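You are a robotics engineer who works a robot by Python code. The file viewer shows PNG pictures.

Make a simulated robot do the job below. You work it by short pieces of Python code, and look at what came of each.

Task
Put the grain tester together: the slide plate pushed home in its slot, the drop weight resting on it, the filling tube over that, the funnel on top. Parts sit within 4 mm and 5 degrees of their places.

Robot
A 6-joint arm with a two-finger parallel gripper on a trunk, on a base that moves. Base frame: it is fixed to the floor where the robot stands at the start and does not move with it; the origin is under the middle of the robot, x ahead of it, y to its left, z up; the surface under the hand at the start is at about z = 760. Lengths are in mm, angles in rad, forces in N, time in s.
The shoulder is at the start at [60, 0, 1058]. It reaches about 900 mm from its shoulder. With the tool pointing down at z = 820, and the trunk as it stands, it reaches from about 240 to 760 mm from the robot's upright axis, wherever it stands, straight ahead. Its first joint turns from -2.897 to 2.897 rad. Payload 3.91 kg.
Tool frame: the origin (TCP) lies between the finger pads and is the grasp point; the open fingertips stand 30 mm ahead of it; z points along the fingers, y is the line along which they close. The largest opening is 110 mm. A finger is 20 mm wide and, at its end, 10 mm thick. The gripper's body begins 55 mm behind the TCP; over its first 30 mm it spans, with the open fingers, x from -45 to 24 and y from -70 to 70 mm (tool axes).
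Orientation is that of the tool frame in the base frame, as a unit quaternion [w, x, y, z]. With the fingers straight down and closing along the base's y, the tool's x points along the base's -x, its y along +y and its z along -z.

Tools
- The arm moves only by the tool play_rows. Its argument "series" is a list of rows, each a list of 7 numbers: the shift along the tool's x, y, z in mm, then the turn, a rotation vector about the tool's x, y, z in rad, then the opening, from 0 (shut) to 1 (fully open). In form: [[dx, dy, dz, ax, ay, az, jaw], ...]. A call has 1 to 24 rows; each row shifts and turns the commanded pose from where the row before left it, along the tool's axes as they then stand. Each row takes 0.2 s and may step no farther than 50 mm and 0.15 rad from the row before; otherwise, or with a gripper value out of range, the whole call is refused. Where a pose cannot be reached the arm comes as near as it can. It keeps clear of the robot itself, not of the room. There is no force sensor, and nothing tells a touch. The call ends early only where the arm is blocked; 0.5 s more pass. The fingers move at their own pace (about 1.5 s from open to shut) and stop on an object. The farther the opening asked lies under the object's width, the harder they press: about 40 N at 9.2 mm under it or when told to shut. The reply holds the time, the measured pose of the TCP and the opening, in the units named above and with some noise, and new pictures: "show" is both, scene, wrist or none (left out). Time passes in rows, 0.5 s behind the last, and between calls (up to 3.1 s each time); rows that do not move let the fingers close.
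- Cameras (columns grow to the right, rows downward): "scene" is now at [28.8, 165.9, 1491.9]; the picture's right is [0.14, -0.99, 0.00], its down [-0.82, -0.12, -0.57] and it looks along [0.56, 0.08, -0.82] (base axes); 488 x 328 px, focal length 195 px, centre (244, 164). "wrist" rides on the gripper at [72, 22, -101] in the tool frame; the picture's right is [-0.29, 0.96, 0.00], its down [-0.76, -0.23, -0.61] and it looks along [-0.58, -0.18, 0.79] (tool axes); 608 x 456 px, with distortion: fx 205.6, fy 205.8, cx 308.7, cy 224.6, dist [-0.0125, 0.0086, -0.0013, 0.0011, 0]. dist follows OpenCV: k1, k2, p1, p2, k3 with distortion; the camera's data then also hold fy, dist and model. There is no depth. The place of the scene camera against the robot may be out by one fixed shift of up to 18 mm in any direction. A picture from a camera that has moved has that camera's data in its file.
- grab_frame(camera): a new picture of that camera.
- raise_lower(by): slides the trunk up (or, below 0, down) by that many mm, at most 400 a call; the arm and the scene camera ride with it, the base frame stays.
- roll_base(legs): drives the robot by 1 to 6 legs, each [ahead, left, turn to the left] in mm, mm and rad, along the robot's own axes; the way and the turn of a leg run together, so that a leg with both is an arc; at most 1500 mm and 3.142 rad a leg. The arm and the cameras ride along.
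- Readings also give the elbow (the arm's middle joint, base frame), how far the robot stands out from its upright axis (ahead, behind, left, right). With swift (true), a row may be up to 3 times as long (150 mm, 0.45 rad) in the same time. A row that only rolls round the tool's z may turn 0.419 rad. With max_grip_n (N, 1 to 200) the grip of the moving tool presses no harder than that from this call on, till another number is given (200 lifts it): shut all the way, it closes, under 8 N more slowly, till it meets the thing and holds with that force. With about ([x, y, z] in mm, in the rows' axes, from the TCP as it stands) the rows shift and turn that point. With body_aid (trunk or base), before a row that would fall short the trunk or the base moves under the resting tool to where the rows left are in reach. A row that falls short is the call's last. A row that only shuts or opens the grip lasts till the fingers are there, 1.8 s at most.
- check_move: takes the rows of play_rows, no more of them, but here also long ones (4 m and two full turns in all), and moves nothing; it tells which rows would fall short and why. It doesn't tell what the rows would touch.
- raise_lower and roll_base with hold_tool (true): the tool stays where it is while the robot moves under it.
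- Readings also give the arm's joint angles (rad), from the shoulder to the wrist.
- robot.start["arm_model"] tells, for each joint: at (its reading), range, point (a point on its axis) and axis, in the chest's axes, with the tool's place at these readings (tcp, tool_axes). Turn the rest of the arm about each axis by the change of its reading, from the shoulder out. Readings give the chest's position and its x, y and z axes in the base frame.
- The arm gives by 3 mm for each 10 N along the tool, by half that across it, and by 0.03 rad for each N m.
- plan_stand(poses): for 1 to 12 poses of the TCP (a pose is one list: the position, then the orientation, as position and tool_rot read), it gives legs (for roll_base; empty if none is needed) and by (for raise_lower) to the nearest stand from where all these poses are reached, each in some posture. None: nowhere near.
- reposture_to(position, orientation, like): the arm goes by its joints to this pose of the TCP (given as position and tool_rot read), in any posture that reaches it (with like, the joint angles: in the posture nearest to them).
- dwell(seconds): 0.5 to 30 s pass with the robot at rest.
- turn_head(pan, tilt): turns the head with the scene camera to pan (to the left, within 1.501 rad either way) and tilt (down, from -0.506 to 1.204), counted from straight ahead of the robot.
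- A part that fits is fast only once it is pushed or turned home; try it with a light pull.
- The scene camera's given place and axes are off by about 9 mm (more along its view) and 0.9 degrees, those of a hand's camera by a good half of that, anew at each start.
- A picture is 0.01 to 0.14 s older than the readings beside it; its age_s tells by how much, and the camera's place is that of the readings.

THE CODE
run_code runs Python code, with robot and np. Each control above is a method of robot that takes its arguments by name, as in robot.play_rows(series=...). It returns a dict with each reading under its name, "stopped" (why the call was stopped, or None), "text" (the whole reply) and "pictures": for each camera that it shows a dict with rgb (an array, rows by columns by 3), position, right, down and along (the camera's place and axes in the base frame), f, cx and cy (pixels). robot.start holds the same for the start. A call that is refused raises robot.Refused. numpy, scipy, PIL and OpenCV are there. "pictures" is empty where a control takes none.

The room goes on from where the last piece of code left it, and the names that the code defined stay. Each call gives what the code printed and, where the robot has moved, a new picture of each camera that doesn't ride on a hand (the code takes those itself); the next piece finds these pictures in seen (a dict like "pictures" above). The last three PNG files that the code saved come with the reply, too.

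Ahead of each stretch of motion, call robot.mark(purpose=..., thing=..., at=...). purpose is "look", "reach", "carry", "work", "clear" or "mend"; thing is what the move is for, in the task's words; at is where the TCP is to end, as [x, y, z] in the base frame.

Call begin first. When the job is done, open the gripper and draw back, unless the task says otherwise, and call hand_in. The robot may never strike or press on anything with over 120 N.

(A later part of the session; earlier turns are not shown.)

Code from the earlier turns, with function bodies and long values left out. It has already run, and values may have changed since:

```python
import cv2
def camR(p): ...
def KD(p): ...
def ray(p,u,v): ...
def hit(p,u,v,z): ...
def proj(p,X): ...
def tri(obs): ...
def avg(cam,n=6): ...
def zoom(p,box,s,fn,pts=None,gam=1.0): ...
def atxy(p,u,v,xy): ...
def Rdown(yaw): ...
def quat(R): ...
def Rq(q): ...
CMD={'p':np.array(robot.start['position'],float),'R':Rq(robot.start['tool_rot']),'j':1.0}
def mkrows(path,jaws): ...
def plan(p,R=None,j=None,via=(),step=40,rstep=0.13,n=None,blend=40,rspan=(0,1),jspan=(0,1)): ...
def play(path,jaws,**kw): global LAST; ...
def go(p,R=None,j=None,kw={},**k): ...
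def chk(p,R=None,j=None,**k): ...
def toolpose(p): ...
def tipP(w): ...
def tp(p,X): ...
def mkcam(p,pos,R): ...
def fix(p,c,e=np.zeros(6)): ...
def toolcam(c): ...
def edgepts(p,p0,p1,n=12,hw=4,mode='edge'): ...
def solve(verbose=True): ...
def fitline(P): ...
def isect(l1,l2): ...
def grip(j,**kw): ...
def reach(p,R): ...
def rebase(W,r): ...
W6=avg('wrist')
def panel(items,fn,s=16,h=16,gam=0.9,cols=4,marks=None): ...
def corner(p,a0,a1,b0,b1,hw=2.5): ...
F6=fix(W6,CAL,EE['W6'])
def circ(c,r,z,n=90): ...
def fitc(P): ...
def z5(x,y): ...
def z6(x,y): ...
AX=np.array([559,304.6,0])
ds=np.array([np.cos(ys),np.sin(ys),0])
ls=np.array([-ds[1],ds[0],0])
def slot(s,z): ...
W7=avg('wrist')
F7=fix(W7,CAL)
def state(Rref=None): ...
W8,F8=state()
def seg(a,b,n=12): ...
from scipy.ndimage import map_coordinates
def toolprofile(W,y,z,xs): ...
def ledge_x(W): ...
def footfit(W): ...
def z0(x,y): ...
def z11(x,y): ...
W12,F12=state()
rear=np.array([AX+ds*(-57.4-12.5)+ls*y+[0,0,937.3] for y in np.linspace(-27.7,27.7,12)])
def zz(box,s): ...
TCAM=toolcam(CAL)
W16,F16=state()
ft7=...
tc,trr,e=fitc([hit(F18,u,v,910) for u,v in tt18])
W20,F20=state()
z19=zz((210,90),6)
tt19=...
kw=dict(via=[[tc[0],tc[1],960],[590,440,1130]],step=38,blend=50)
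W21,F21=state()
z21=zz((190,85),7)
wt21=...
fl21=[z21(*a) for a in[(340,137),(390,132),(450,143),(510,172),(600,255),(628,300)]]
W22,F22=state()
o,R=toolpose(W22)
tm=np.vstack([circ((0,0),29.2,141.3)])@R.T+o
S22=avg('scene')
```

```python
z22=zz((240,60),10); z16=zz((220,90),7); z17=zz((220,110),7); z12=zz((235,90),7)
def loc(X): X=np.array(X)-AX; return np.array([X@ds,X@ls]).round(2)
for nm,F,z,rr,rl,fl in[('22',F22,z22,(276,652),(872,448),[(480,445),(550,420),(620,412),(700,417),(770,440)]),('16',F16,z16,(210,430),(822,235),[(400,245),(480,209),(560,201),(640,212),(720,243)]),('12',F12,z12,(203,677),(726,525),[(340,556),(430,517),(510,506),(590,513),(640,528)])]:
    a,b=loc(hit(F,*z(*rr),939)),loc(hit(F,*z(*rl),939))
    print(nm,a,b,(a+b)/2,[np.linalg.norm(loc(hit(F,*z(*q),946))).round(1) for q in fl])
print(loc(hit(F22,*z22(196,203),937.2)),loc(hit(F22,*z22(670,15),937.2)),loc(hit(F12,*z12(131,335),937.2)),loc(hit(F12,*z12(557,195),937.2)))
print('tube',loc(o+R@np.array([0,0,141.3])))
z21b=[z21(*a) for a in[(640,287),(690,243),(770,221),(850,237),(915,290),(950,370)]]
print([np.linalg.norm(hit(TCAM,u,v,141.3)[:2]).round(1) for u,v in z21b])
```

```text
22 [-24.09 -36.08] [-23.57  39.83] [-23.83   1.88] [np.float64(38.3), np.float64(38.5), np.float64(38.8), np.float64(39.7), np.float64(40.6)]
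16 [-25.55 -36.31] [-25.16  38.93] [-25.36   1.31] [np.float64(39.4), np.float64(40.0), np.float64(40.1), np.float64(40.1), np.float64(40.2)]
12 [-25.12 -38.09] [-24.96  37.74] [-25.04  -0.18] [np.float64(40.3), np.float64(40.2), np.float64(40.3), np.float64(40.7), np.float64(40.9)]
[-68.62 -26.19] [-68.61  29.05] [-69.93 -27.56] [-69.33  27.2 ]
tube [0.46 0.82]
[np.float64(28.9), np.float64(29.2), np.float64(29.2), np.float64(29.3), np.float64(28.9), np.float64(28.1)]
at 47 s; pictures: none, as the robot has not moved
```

```python
tgt=CMD['p']+ds*1.3+ls*0.9; tgt[2]=1107
robot.mark(purpose='carry',thing='filling tube',at=[tgt[0],tgt[1],1087])
r=go(tgt,via=[[tgt[0],tgt[1],1119]],step=4,blend=2)
W23,F23=state()
o,R=toolpose(W23)
tm=np.vstack([circ((0,0),29.2,141.3),circ((0,0),29.2,-8)])@R.T+o
zoom(W23,(235,60,365,200),8,'a.png',gam=0.9,pts=proj(F23,np.vstack([circ(AX,40,946),rear,tm])))
```

```text
t 48.7 rows 7 pos [560.8, 305.5, 1106.4] err [-0.17 -0.24 -0.6 ] roterr(mrad) [-1.97 -2.03 -4.  ] grip 57.9 q [-0.288, 0.482, 0.0, 1.244, -0.002, 1.415, 0.262]
tool [ 561.47  306.   1106.37] d [ 0.49  0.27 -0.63] rot [-1.15 -0.42 -4.94]
at 49 s; pictures: scene, a.png
```

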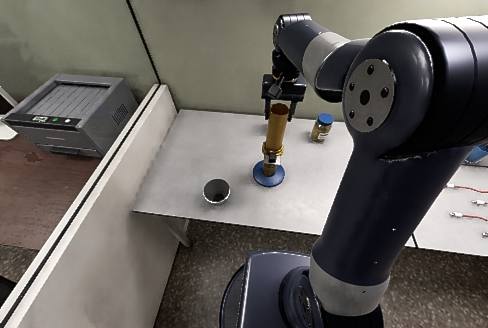

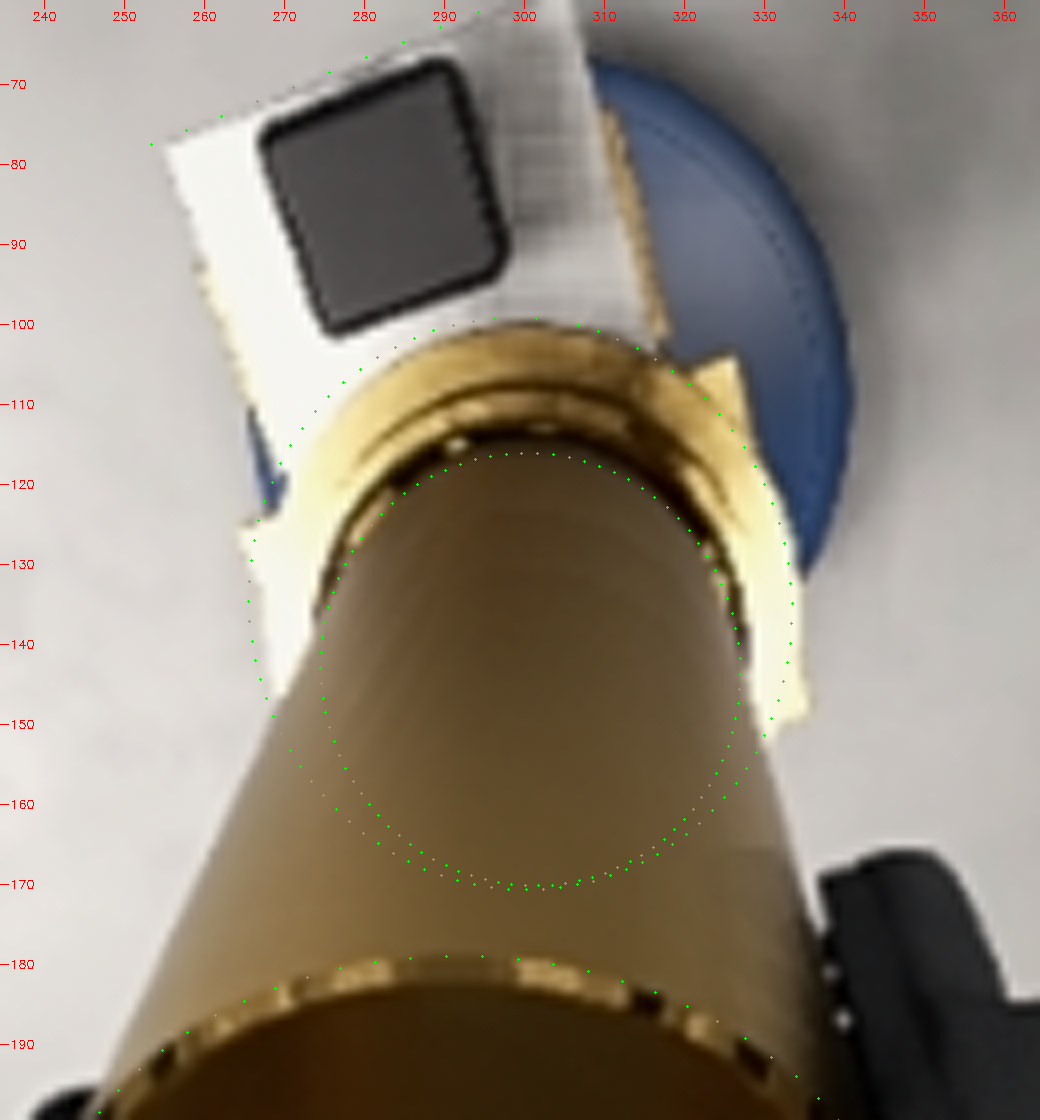

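```python
z23=zz((235,60),8)
a,b=loc(hit(F23,*z23(239,530),939)),loc(hit(F23,*z23(737,356),939))
cc=(a+b)/2+[25.2,0]; tb=loc(o+R@np.array([0,0,141.3])); print(cc,tb,[np.linalg.norm(loc(hit(F23,*z23(*q),946))).round(1) for q in[(400,355),(460,331),(530,322),(600,328)]])
d=np.clip((cc-tb)*0.7,-1.3,1.3); print(d)
tgt=CMD['p']+ds*d[0]+ls*d[1]; tgt[2]=1086
robot.mark(purpose='carry',thing='filling tube',at=list(tgt))
r=go(tgt,via=[[tgt[0],tgt[1],1103]],step=5,blend=2)
W24,F24=state()
o,R=toolpose(W24)
tm=np.vstack([circ((0,0),29.2,141.3),circ((0,0),29.2,-8)])@R.T+o
zoom(W24,(235,50,365,200),8,'a.png',gam=0.9,pts=proj(F24,np.vstack([circ(AX,40,946),rear,tm])))
```

```text
[1.12 1.94] [2.56 1.18] [np.float64(38.9), np.float64(39.1), np.float64(39.6), np.float64(40.5)]
[-1.01  0.53]
t 50.2 rows 7 pos [562.0, 305.8, 1085.2] err [ 2.05 -0.44 -0.8 ] roterr(mrad) [-1.97 -2.03 -4.  ] grip 57.9 q [-0.29, 0.497, 0.0, 1.29, -0.002, 1.354, 0.264]
tool [ 560.79  306.28 1086.07] d [0.84 0.04 0.07] rot [-0.69  0.75 -3.06]
at 50 s; pictures: scene, a.png
```

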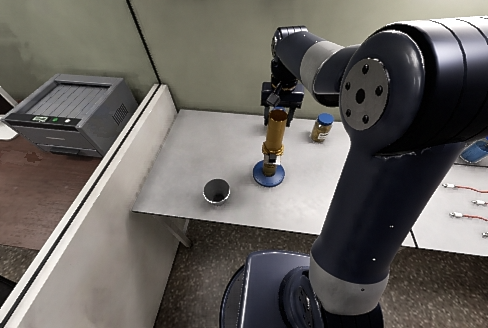

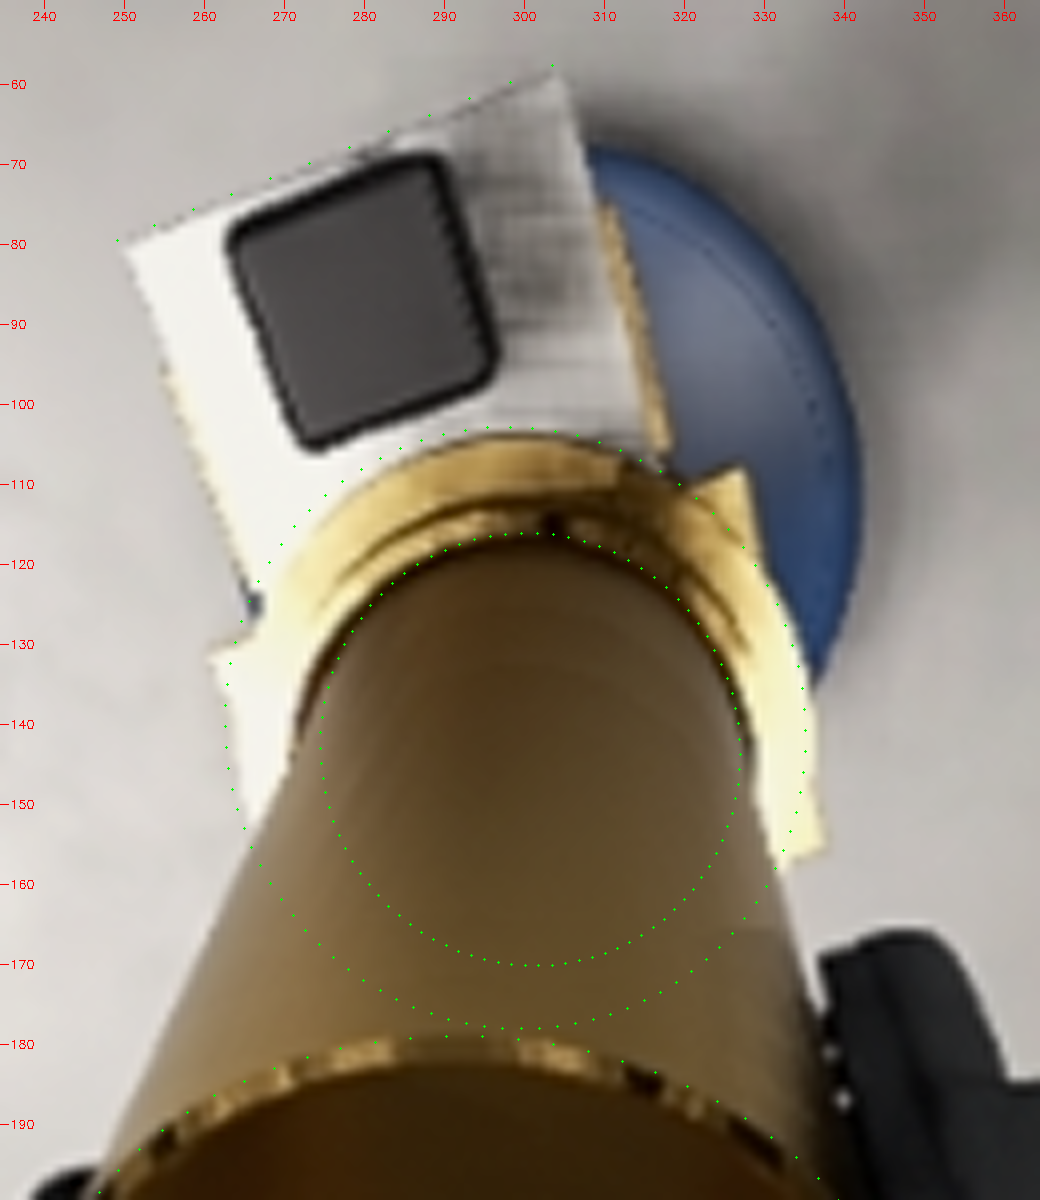

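```python
tgt=CMD['p']-[0,0,2.5]
robot.mark(purpose='carry',thing='filling tube',at=list(tgt))
r=go(tgt,n=2)
W25,F25=state()
def shift(Wa,Wb,box):
    x0,y0,x1,y1=box
    a=cv2.cvtColor(Wa['rgb'],cv2.COLOR_RGB2GRAY).astype(np.float32);b=cv2.cvtColor(Wb['rgb'],cv2.COLOR_RGB2GRAY).astype(np.float32)
    M=np.array([[1,0,x0],[0,1,y0]],np.float32)
    cc,M=cv2.findTransformECC(a[y0:y1,x0:x1].copy(),b,M,cv2.MOTION_TRANSLATION,(3,100,1e-6),None,3)
    return M[:,2]-[x0,y0]
for box in[(243,70,275,110),(320,100,345,125),(328,145,345,165),(270,175,320,190)]: print(box,shift(W24,W25,box),shift(W23,W24,box) if box[1]==175 else '')
F=F24; P=np.array([[494,280,950],[534,342,939],[585,342,939]],float)
print('expected px per mm down',proj(F,P+[0,0,1])-proj(F,P))
```

```text
t 50.8 rows 2 pos [562.0, 305.6, 1084.7] err [ 2.05 -0.64  1.2 ] roterr(mrad) [-1.97 -2.03 -4.  ] grip 57.9 q [-0.29, 0.497, 0.0, 1.292, -0.002, 1.353, 0.264]
tool [ 560.77  305.19 1085.45] d [ 0.82 -1.05  1.95] rot [ 0.18 -2.19 -4.02]
(243, 70, 275, 110) [-0.1  -0.38] 
(320, 100, 345, 125) [ 0.09 -0.2 ] 
(328, 145, 345, 165) [0.05 0.08] 
(270, 175, 320, 190) [-0.11  0.18] [ 0.06 -0.09]
expected px per mm down [[-0.23  0.07]
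 [ 0.07  0.16]
 [ 0.09  0.29]]
at 51 s; pictures: scene
```

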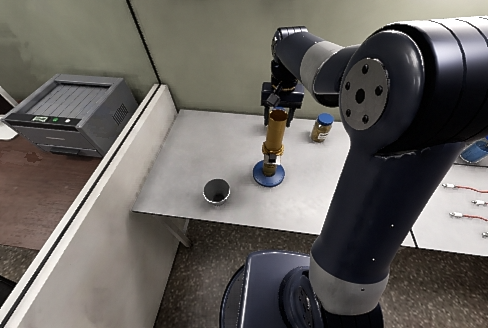

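```python
robot.mark(purpose='clear',thing='filling tube',at=[490,308,1100])
pz=CMD['p']+[0,0,1.8]
r=play([(pz,CMD['R']),(pz,CMD['R'])],[0.0,0.68])
robot.mark(purpose='reach',thing='funnel',at=[405.5,495,850])
r=go([405.5,495,905],Rdown(0.03),1.0,via=[[478,305,1105],[408,488,1020]],step=38,blend=45,jspan=(0,0.25))
W26,F26=state()
zoom(W26,(0,0,608,456),2,'a.png',gam=0.8)
zoom(W26,(215,95,390,255),7,'b.png',gam=0.8,pts=proj(F26,np.vstack([circ((405.5,495),50.5,839)])))
```

```text
t 51.6 rows 2 pos [561.1, 306.3, 1084.9] err [ 1.15  0.06 -0.4 ] roterr(mrad) [-2.   -0.03 -4.  ] grip 74.6 q [-0.291, 0.499, 0.0, 1.29, -0.003, 1.353, 0.265]
t 54.6 rows 13 pos [407.0, 493.7, 903.3] err [ 1.5 -1.3 -1.7] roterr(mrad) [-2.   -0.03 -4.  ] grip 109.7 q [-0.829, 0.693, 0.0, 1.616, 0.002, 0.834, 0.801]
tool [406.88 495.93 904.14] d [ 1.38  0.93 -0.86] rot [-0.02  0.84 -3.24]
at 55 s; pictures: scene, a.png, b.png
```

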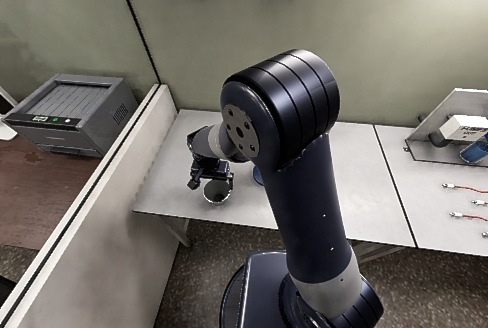

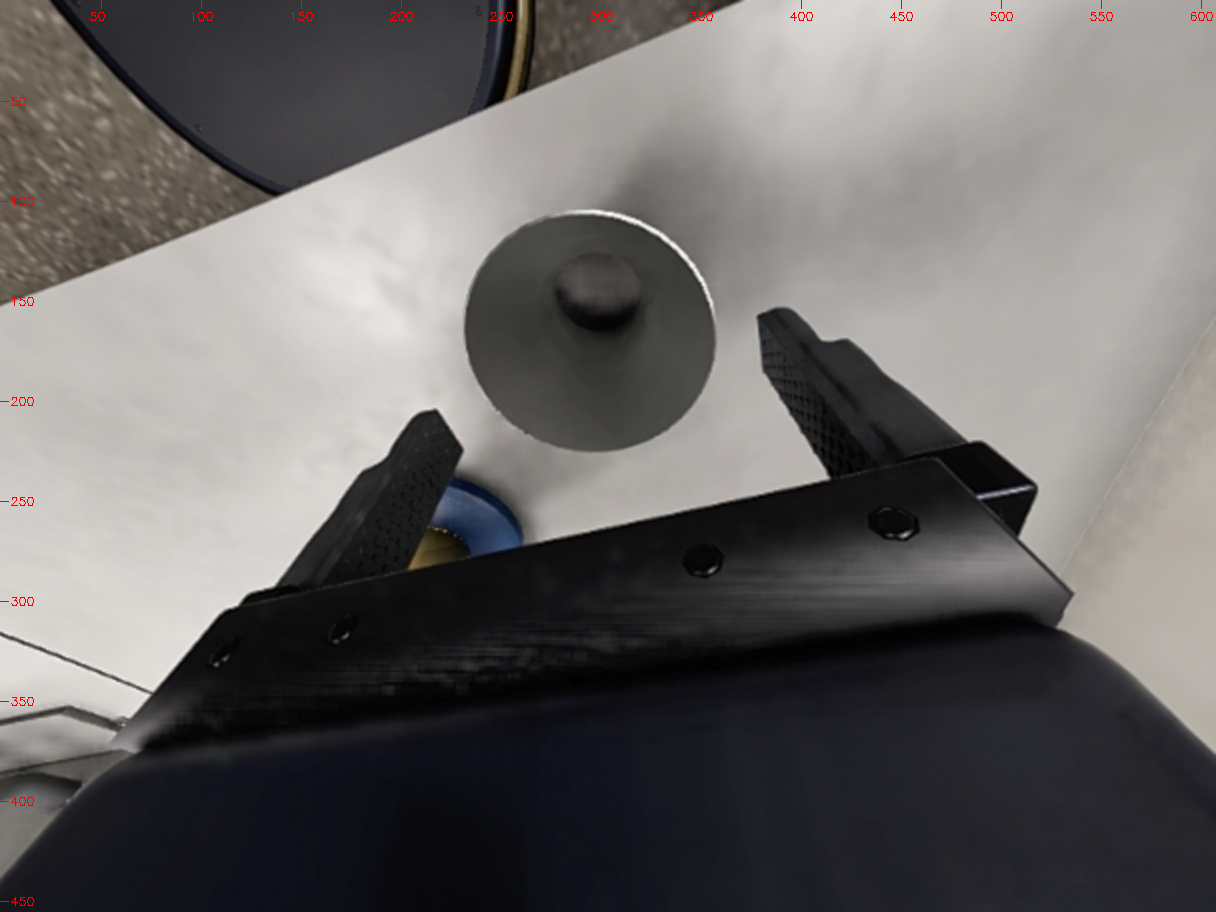

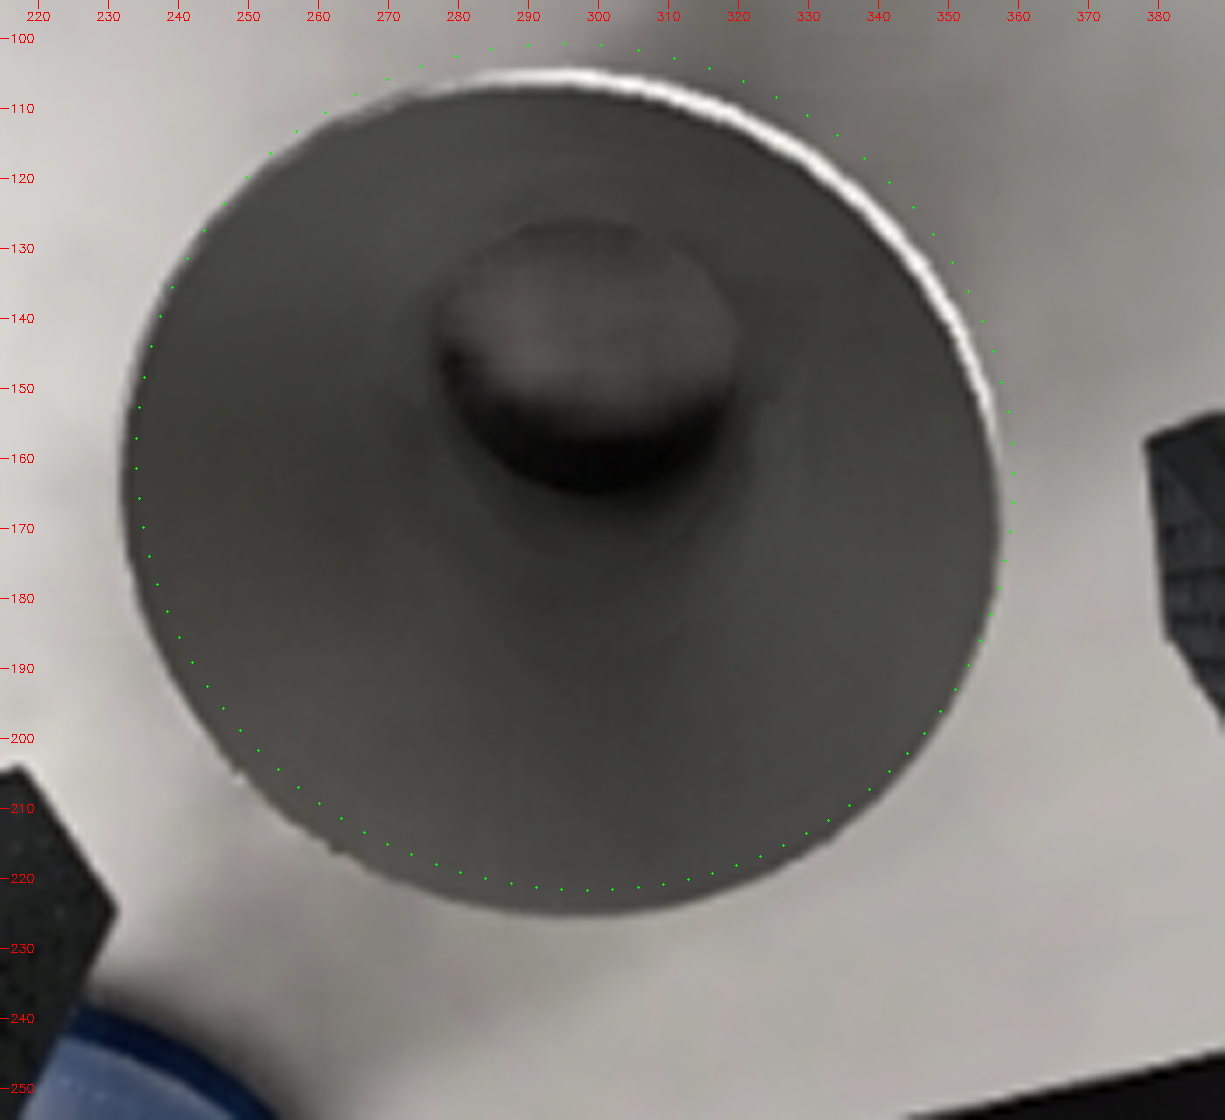

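```python
z26=zz((215,95),7)
fr26=[z26(*a) for a in[(121,480),(140,350),(205,220),(300,135),(420,85),(560,66),(700,92),(830,165),(935,285),(990,430),(1001,540),(975,660),(910,770),(820,845),(700,900),(570,917),(440,897),(320,842),(215,745),(145,620)]]
for z in(836,838,840,842,844): print(z,fitc([hit(F26,u,v,z) for u,v in fr26]),fitc([hit(F7,u,v,z) for u,v in ft7])[:2])
th26=[z26(*a) for a in[(438,335),(460,275),(520,232),(590,218),(670,240),(725,290),(740,360),(715,440),(660,482),(595,494),(520,472),(460,415)]]
for z in(760,765,770,775): print(z,fitc([hit(F26,u,v,z) for u,v in th26]))
fcn,frr,_=fitc([hit(F26,u,v,840) for u,v in fr26])
def profile(F,pts,c):
    out=[]
    for u,v in pts:
        X=atxy(F,u,v,c); out.append((round(float(np.linalg.norm(X[:2]-c)),1),round(float(X[2]),1)))
    return out
z6b=zz((510,0),10)
c6=fitc([hit(F7,u,v,840) for u,v in ft7])[0]
for c in (fcn,c6): print('closest approach (r,z)',profile(F6,[z6b(*a) for a in[(300,112),(360,100),(450,75),(520,55),(572,40),(620,80),(700,135),(790,200),(870,245)]],c))
m=np.vstack([circ(c6,26.3,760),circ(c6,26.3,785),circ(c6,frr,840)])
zoom(W6,(510,0,608,45),10,'a.png',gam=0.7,pts=proj(F6,m))
zoom(W7,(420,20,500,115),11,'b.png',gam=0.7,pts=proj(F7,m))
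zoom(W8,(400,0,520,120),8,'c.png',gam=0.7,pts=proj(F8,m))
```

```text
836 (array([409.52, 491.85]), np.float64(52.6941191402534), np.float64(0.31821259899137255)) (array([406.08, 497.22]), np.float64(51.176847849144785))
838 (array([408.69, 492.21]), np.float64(52.04676570138495), np.float64(0.3143033198610208)) (array([405.65, 495.74]), np.float64(50.73239961706381))
840 (array([407.85, 492.58]), np.float64(51.399412262520215), np.float64(0.3103940407306502)) (array([405.23, 494.26]), np.float64(50.28795138498232))
842 (array([407.02, 492.94]), np.float64(50.75205882365303), np.float64(0.3064847616002906)) (array([404.81, 492.78]), np.float64(49.843503152899146))
844 (array([406.19, 493.31]), np.float64(50.1047053847833), np.float64(0.30257548246993016)) (array([404.39, 491.3 ]), np.float64(49.39905492081541))
760 (array([408.08, 493.26]), np.float64(23.1486967062405), np.float64(1.0525278901028148))
765 (array([406.7 , 493.86]), np.float64(22.664005925007608), np.float64(1.0304899079305743))
770 (array([405.31, 494.45]), np.float64(22.17931514376907), np.float64(1.0084519257583264))
775 (array([403.92, 495.04]), np.float64(21.69462436254865), np.float64(0.9864139435860555))
closest approach (r,z) [(26.0, 761.9), (26.4, 768.9), (26.4, 778.2), (26.4, 784.9), (26.4, 789.6), (30.2, 796.9), (35.5, 808.0), (41.3, 820.2), (45.4, 829.7)]
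closest approach (r,z) [(28.8, 760.3), (29.2, 767.2), (29.2, 776.6), (29.2, 783.3), (29.2, 788.1), (33.0, 795.4), (38.3, 806.7), (44.2, 818.9), (48.3, 828.6)]
at 55 s; pictures: a.png, b.png, c.png
```

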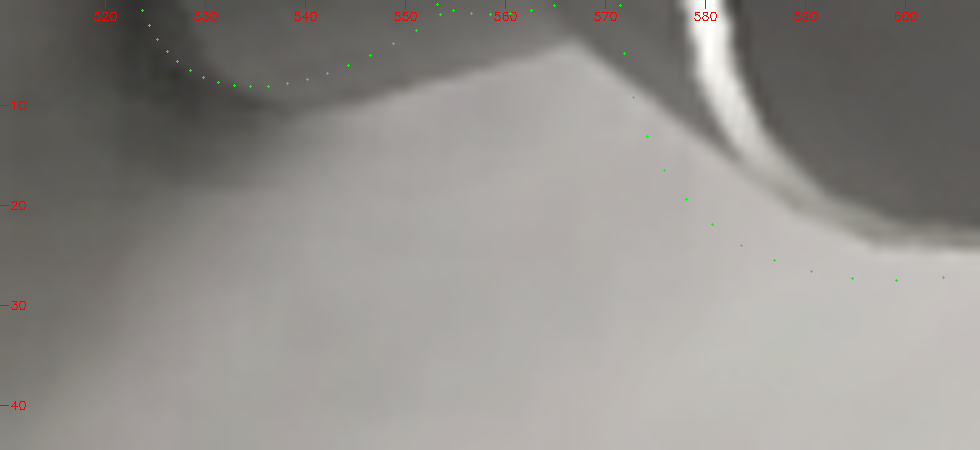

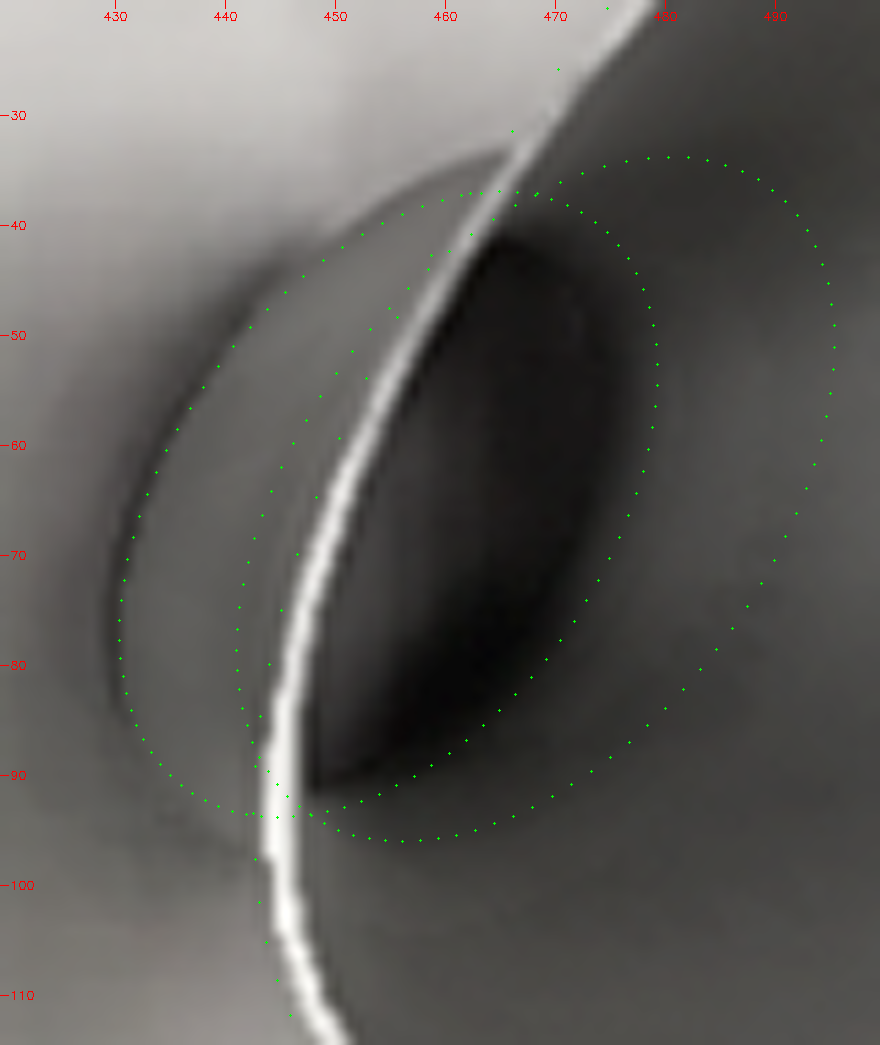

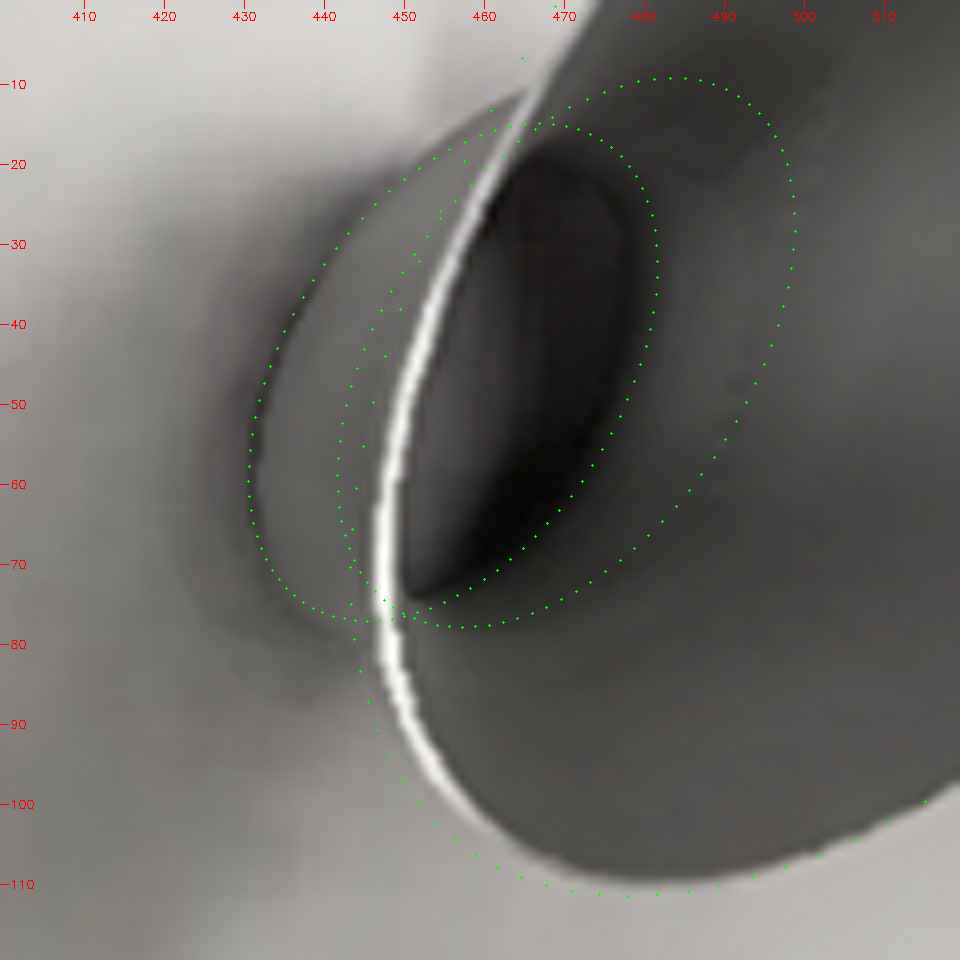

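```python
def enh(p,lo,hi):
    q=dict(p); q['rgb']=np.clip((p['rgb'].astype(float)-lo)/(hi-lo)*255,0,255).astype(np.uint8); return q
zoom(enh(W7,30,130),(420,20,490,110),11,'a.png')
zoom(enh(W8,30,130),(420,0,490,90),11,'b.png')
zoom(enh(W26,10,90),(265,110,335,190),12,'c.png')
z20=zz((210,90),6)
print('tube inner',fitc([hit(TCAM,*z20(*a),-8) for a in[(208,790),(240,685),(340,595),(490,556),(640,590),(750,675),(799,800),(770,900),(690,985),(530,1030),(380,1003),(270,925)]]))
zb7=zz((420,20),11)
for c in ((405,493),(406.5,493)):
    print(profile(F7,[zb7(*a) for a in[(330,232),(400,185),(450,163),(505,148)]],np.array(c)))
```

```text
tube inner (array([1.07, 0.24]), np.float64(26.169424560439875), np.float64(0.2121063230013119))
[(25.4, 739.5), (28.0, 751.9), (28.9, 760.3), (29.0, 769.1)]
[(26.8, 739.1), (29.5, 751.6), (30.3, 760.0), (30.5, 768.9)]
at 55 s; pictures: a.png, b.png, c.png
```

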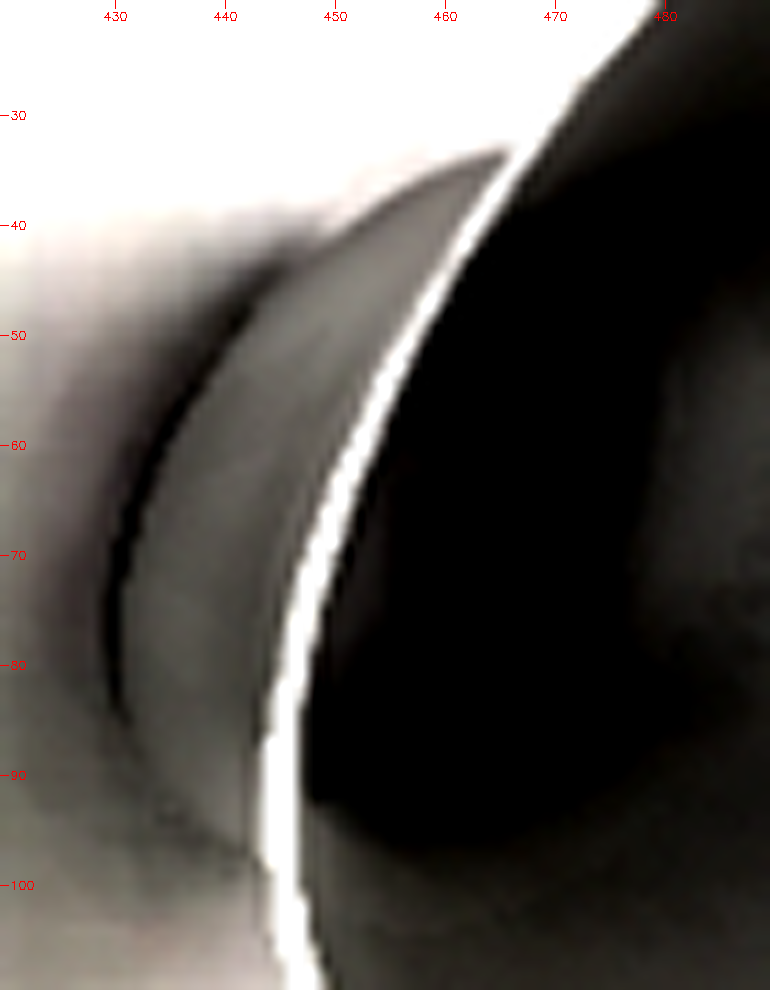

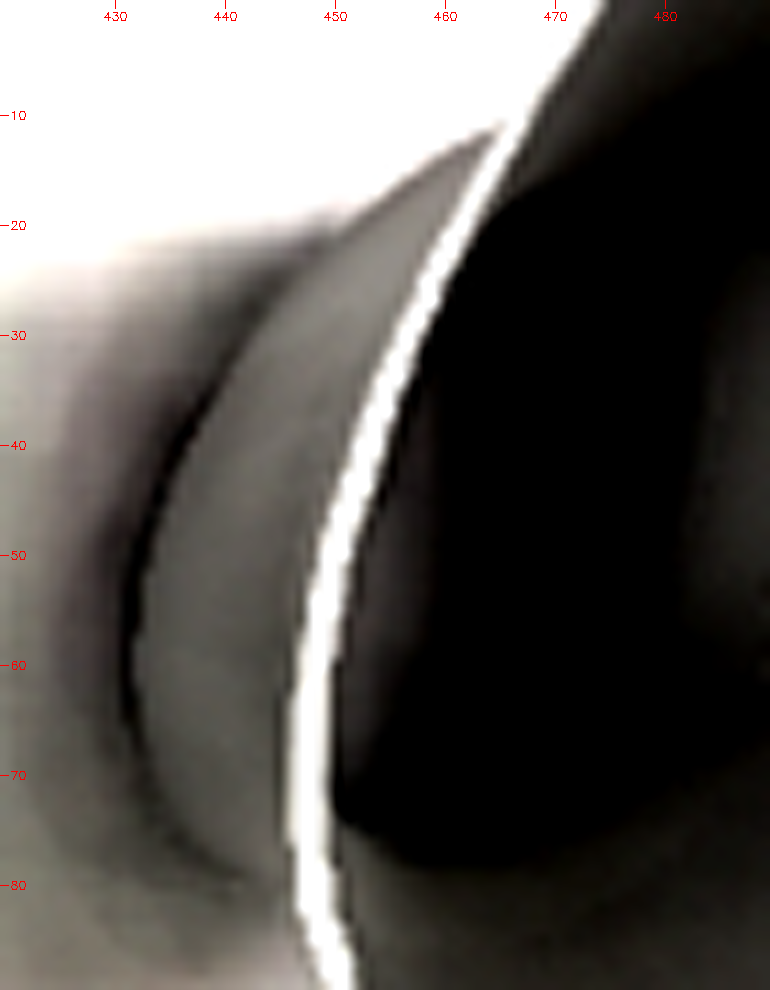

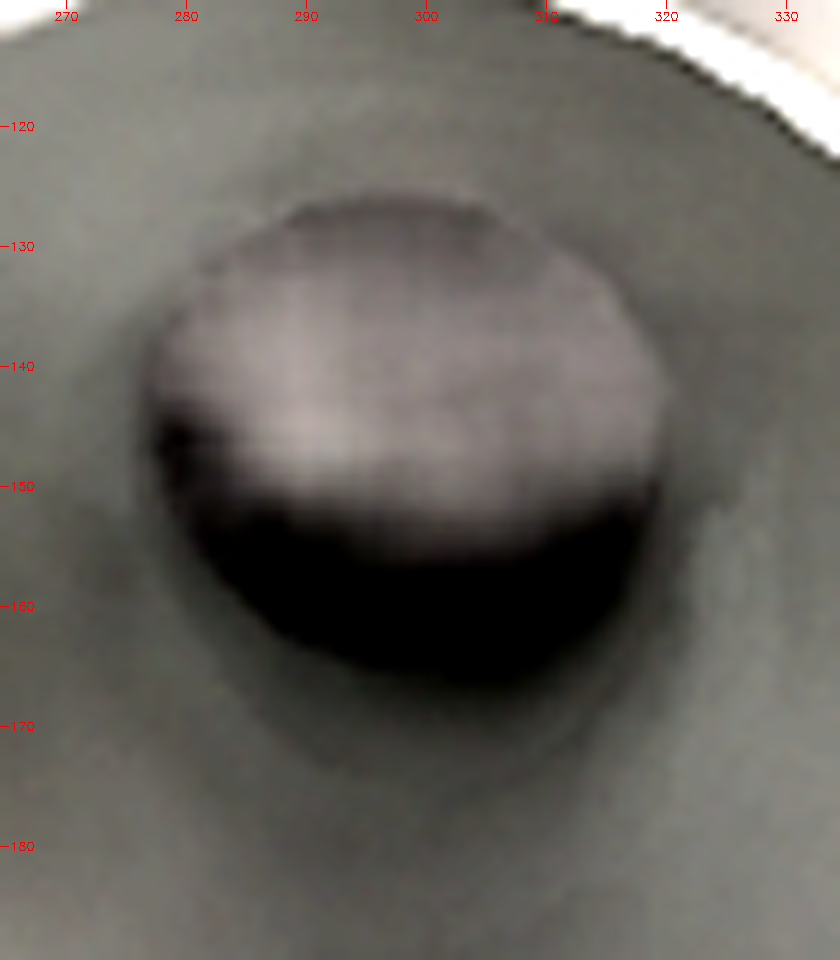

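```python
fcn,frr,_=fitc([hit(F26,u,v,842) for u,v in fr26])
CMD['p']=toolpose(W26)[0].copy()
robot.mark(purpose='reach',thing='funnel',at=[fcn[0],fcn[1],852])
r=go([fcn[0],fcn[1],852],via=[[fcn[0],fcn[1],890]],step=13,blend=6)
W27,F27=state()
zoom(W27,(195,115,410,290),5,'a.png',gam=0.8,pts=proj(F27,circ(fcn,frr,842)))
```

```text
t 56.3 rows 7 pos [404.8, 491.9, 851.5] err [-2.22 -1.04 -0.5 ] roterr(mrad) [-0.  0. -4.] grip 109.7 q [-0.824, 0.799, 0.0, 1.637, 0.002, 0.705, 0.796]
tool [405.98 492.83 852.72] d [-1.04 -0.11  0.72] rot [ 1.78 -2.09 -2.99]
at 56 s; pictures: scene, a.png
```

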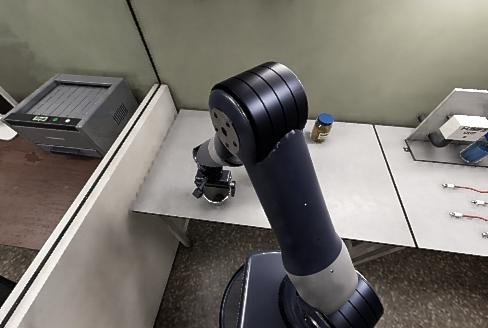

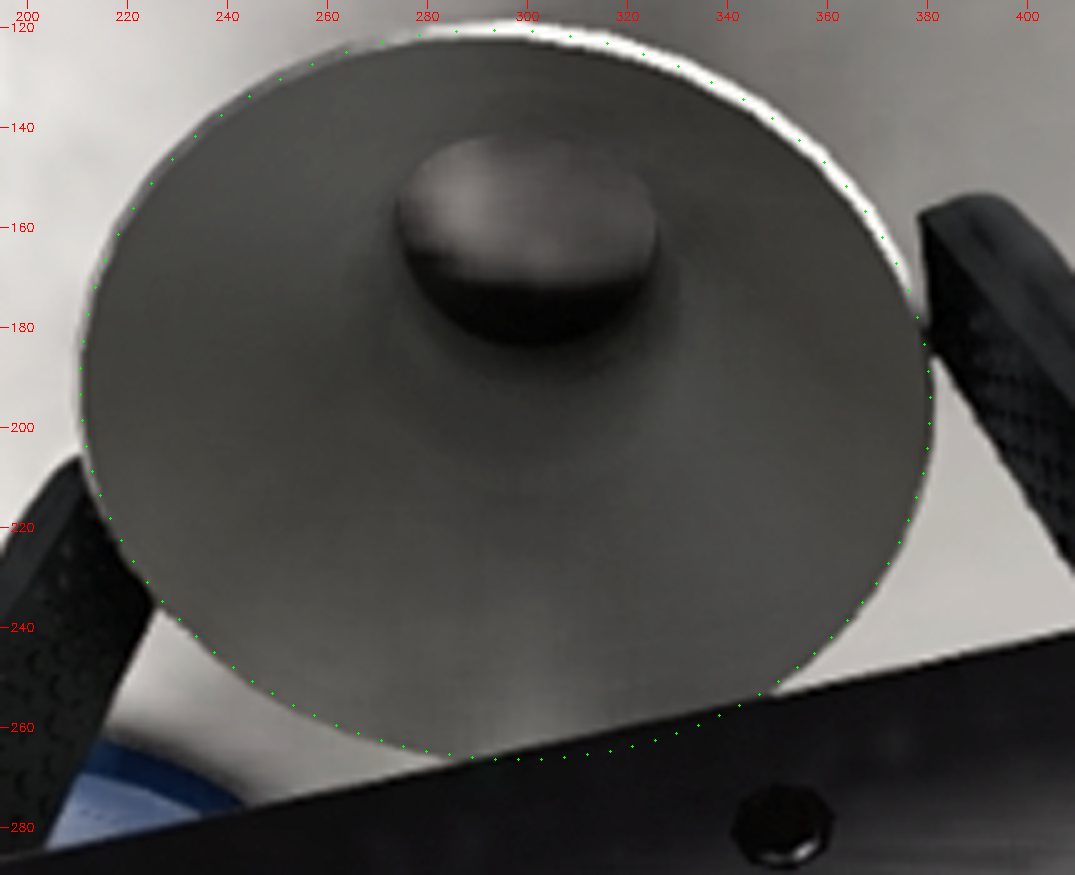

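```python
robot.mark(purpose='reach',thing='funnel',at=[fcn[0],fcn[1],852])
r=grip(0.0)
W28,F28=state()
def ringfit(W,c,r0,z,angs,hw=3.5,F=None,ch=None):
    F=TCAM if F is None else F
    g=W['rgb'].astype(float).mean(2) if ch is None else ch; out=[]
    for t in np.radians(angs):
        rr=np.arange(r0-hw,r0+hw,.1); P=np.c_[c[0]+rr*np.cos(t),c[1]+rr*np.sin(t),np.full(len(rr),z)]
        uv=proj(F,P); pr=map_coordinates(g,[uv[:,1],uv[:,0]],order=1); w=np.abs(np.gradient(pr))**3; out.append((w@P)/w.sum())
    return out
angs=list(range(-60,61,10))+list(range(112,140,6))+list(range(200,250,8))
for W in(W27,W28): print(fitc(ringfit(W,(0,0),50.5,10.5,angs)))
zoom(enh(W28,10,140),(195,110,410,290),5,'a.png',pts=proj(TCAM,np.vstack([circ((0,0),23.5,92),circ((0,0),24.5,63)])))
```

```text
t 57.4 rows 1 pos [406.1, 492.8, 852.6] err [-0.92 -0.14  0.6 ] roterr(mrad) [-6.03  1.91 -4.  ] grip 98.8 q [-0.827, 0.801, 0.0, 1.634, -0.003, 0.71, 0.801]
tool [404.9  493.02 853.12] d [-2.12  0.08  1.12] rot [-2.93  0.65 -3.42]
(array([-1.26, -0.09]), np.float64(51.08712752519702), np.float64(0.6020027652826203))
(array([-0.41, -0.65]), np.float64(50.93096421678952), np.float64(0.4580598817149103))
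at 57 s; pictures: scene, a.png
```

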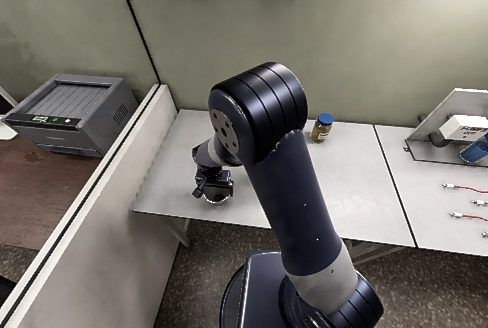

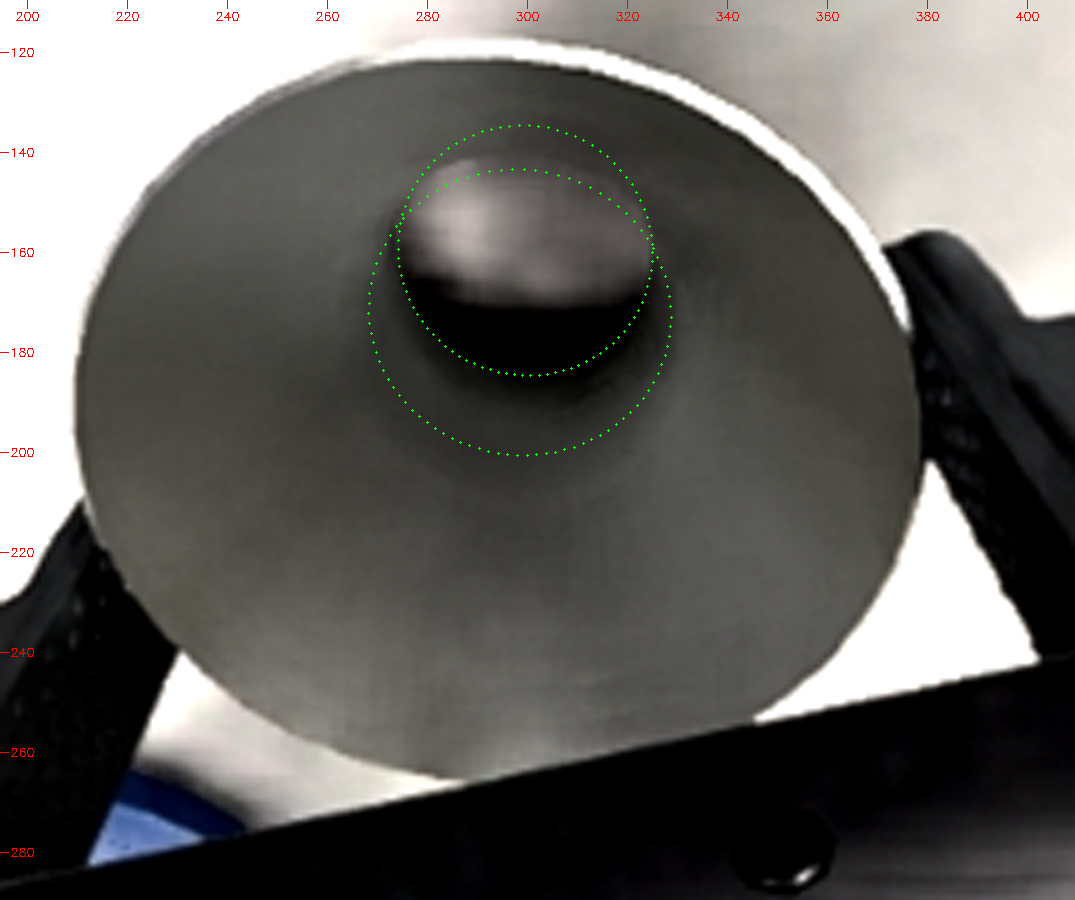

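```python
CMD['p']=CMD['p']+[-1.3,-0.3,0.3]
robot.mark(purpose='carry',thing='funnel',at=[560,305.8,1178])
kw=dict(via=[[406,493,930],[460,420,1212],[550,317,1212]],step=36,blend=80)
chk([560,305.8,1202],Rdown(0.03),**kw)
r=go([560,305.8,1202],Rdown(0.03),**kw)
W29,F29=state()
o,R=toolpose(W29)
TA=np.array([560,305.8])
zoom(W29,(0,0,608,456),2,'a.png',gam=0.8)
fm=np.vstack([circ((0,0),23.5,92.7),circ((-0.4,-0.6),50.9,10.5)])@R.T+o
zoom(W29,(240,50,360,200),8,'b.png',gam=0.8,pts=proj(F29,np.vstack([circ(AX,40,946),rear,circ(TA,29.2,1093.3),fm])))
S29=avg('scene');zoom(S29,(245,60,325,190),8,'c.png')
```

```text
17 every row is in reach
t 61.2 rows 17 pos [560.5, 303.1, 1202.3] err [ 0.5 -2.7  0.3] roterr(mrad) [-2.   -0.03 -2.  ] grip 98.8 q [-0.286, 0.449, 0.0, 1.007, -0.002, 1.686, 0.26]
tool [ 560.05  304.81 1202.37] d [ 0.05 -0.99  0.37] rot [-1.04  2.07 -3.42]
at 61 s; pictures: scene, a.png, b.png, c.png
```

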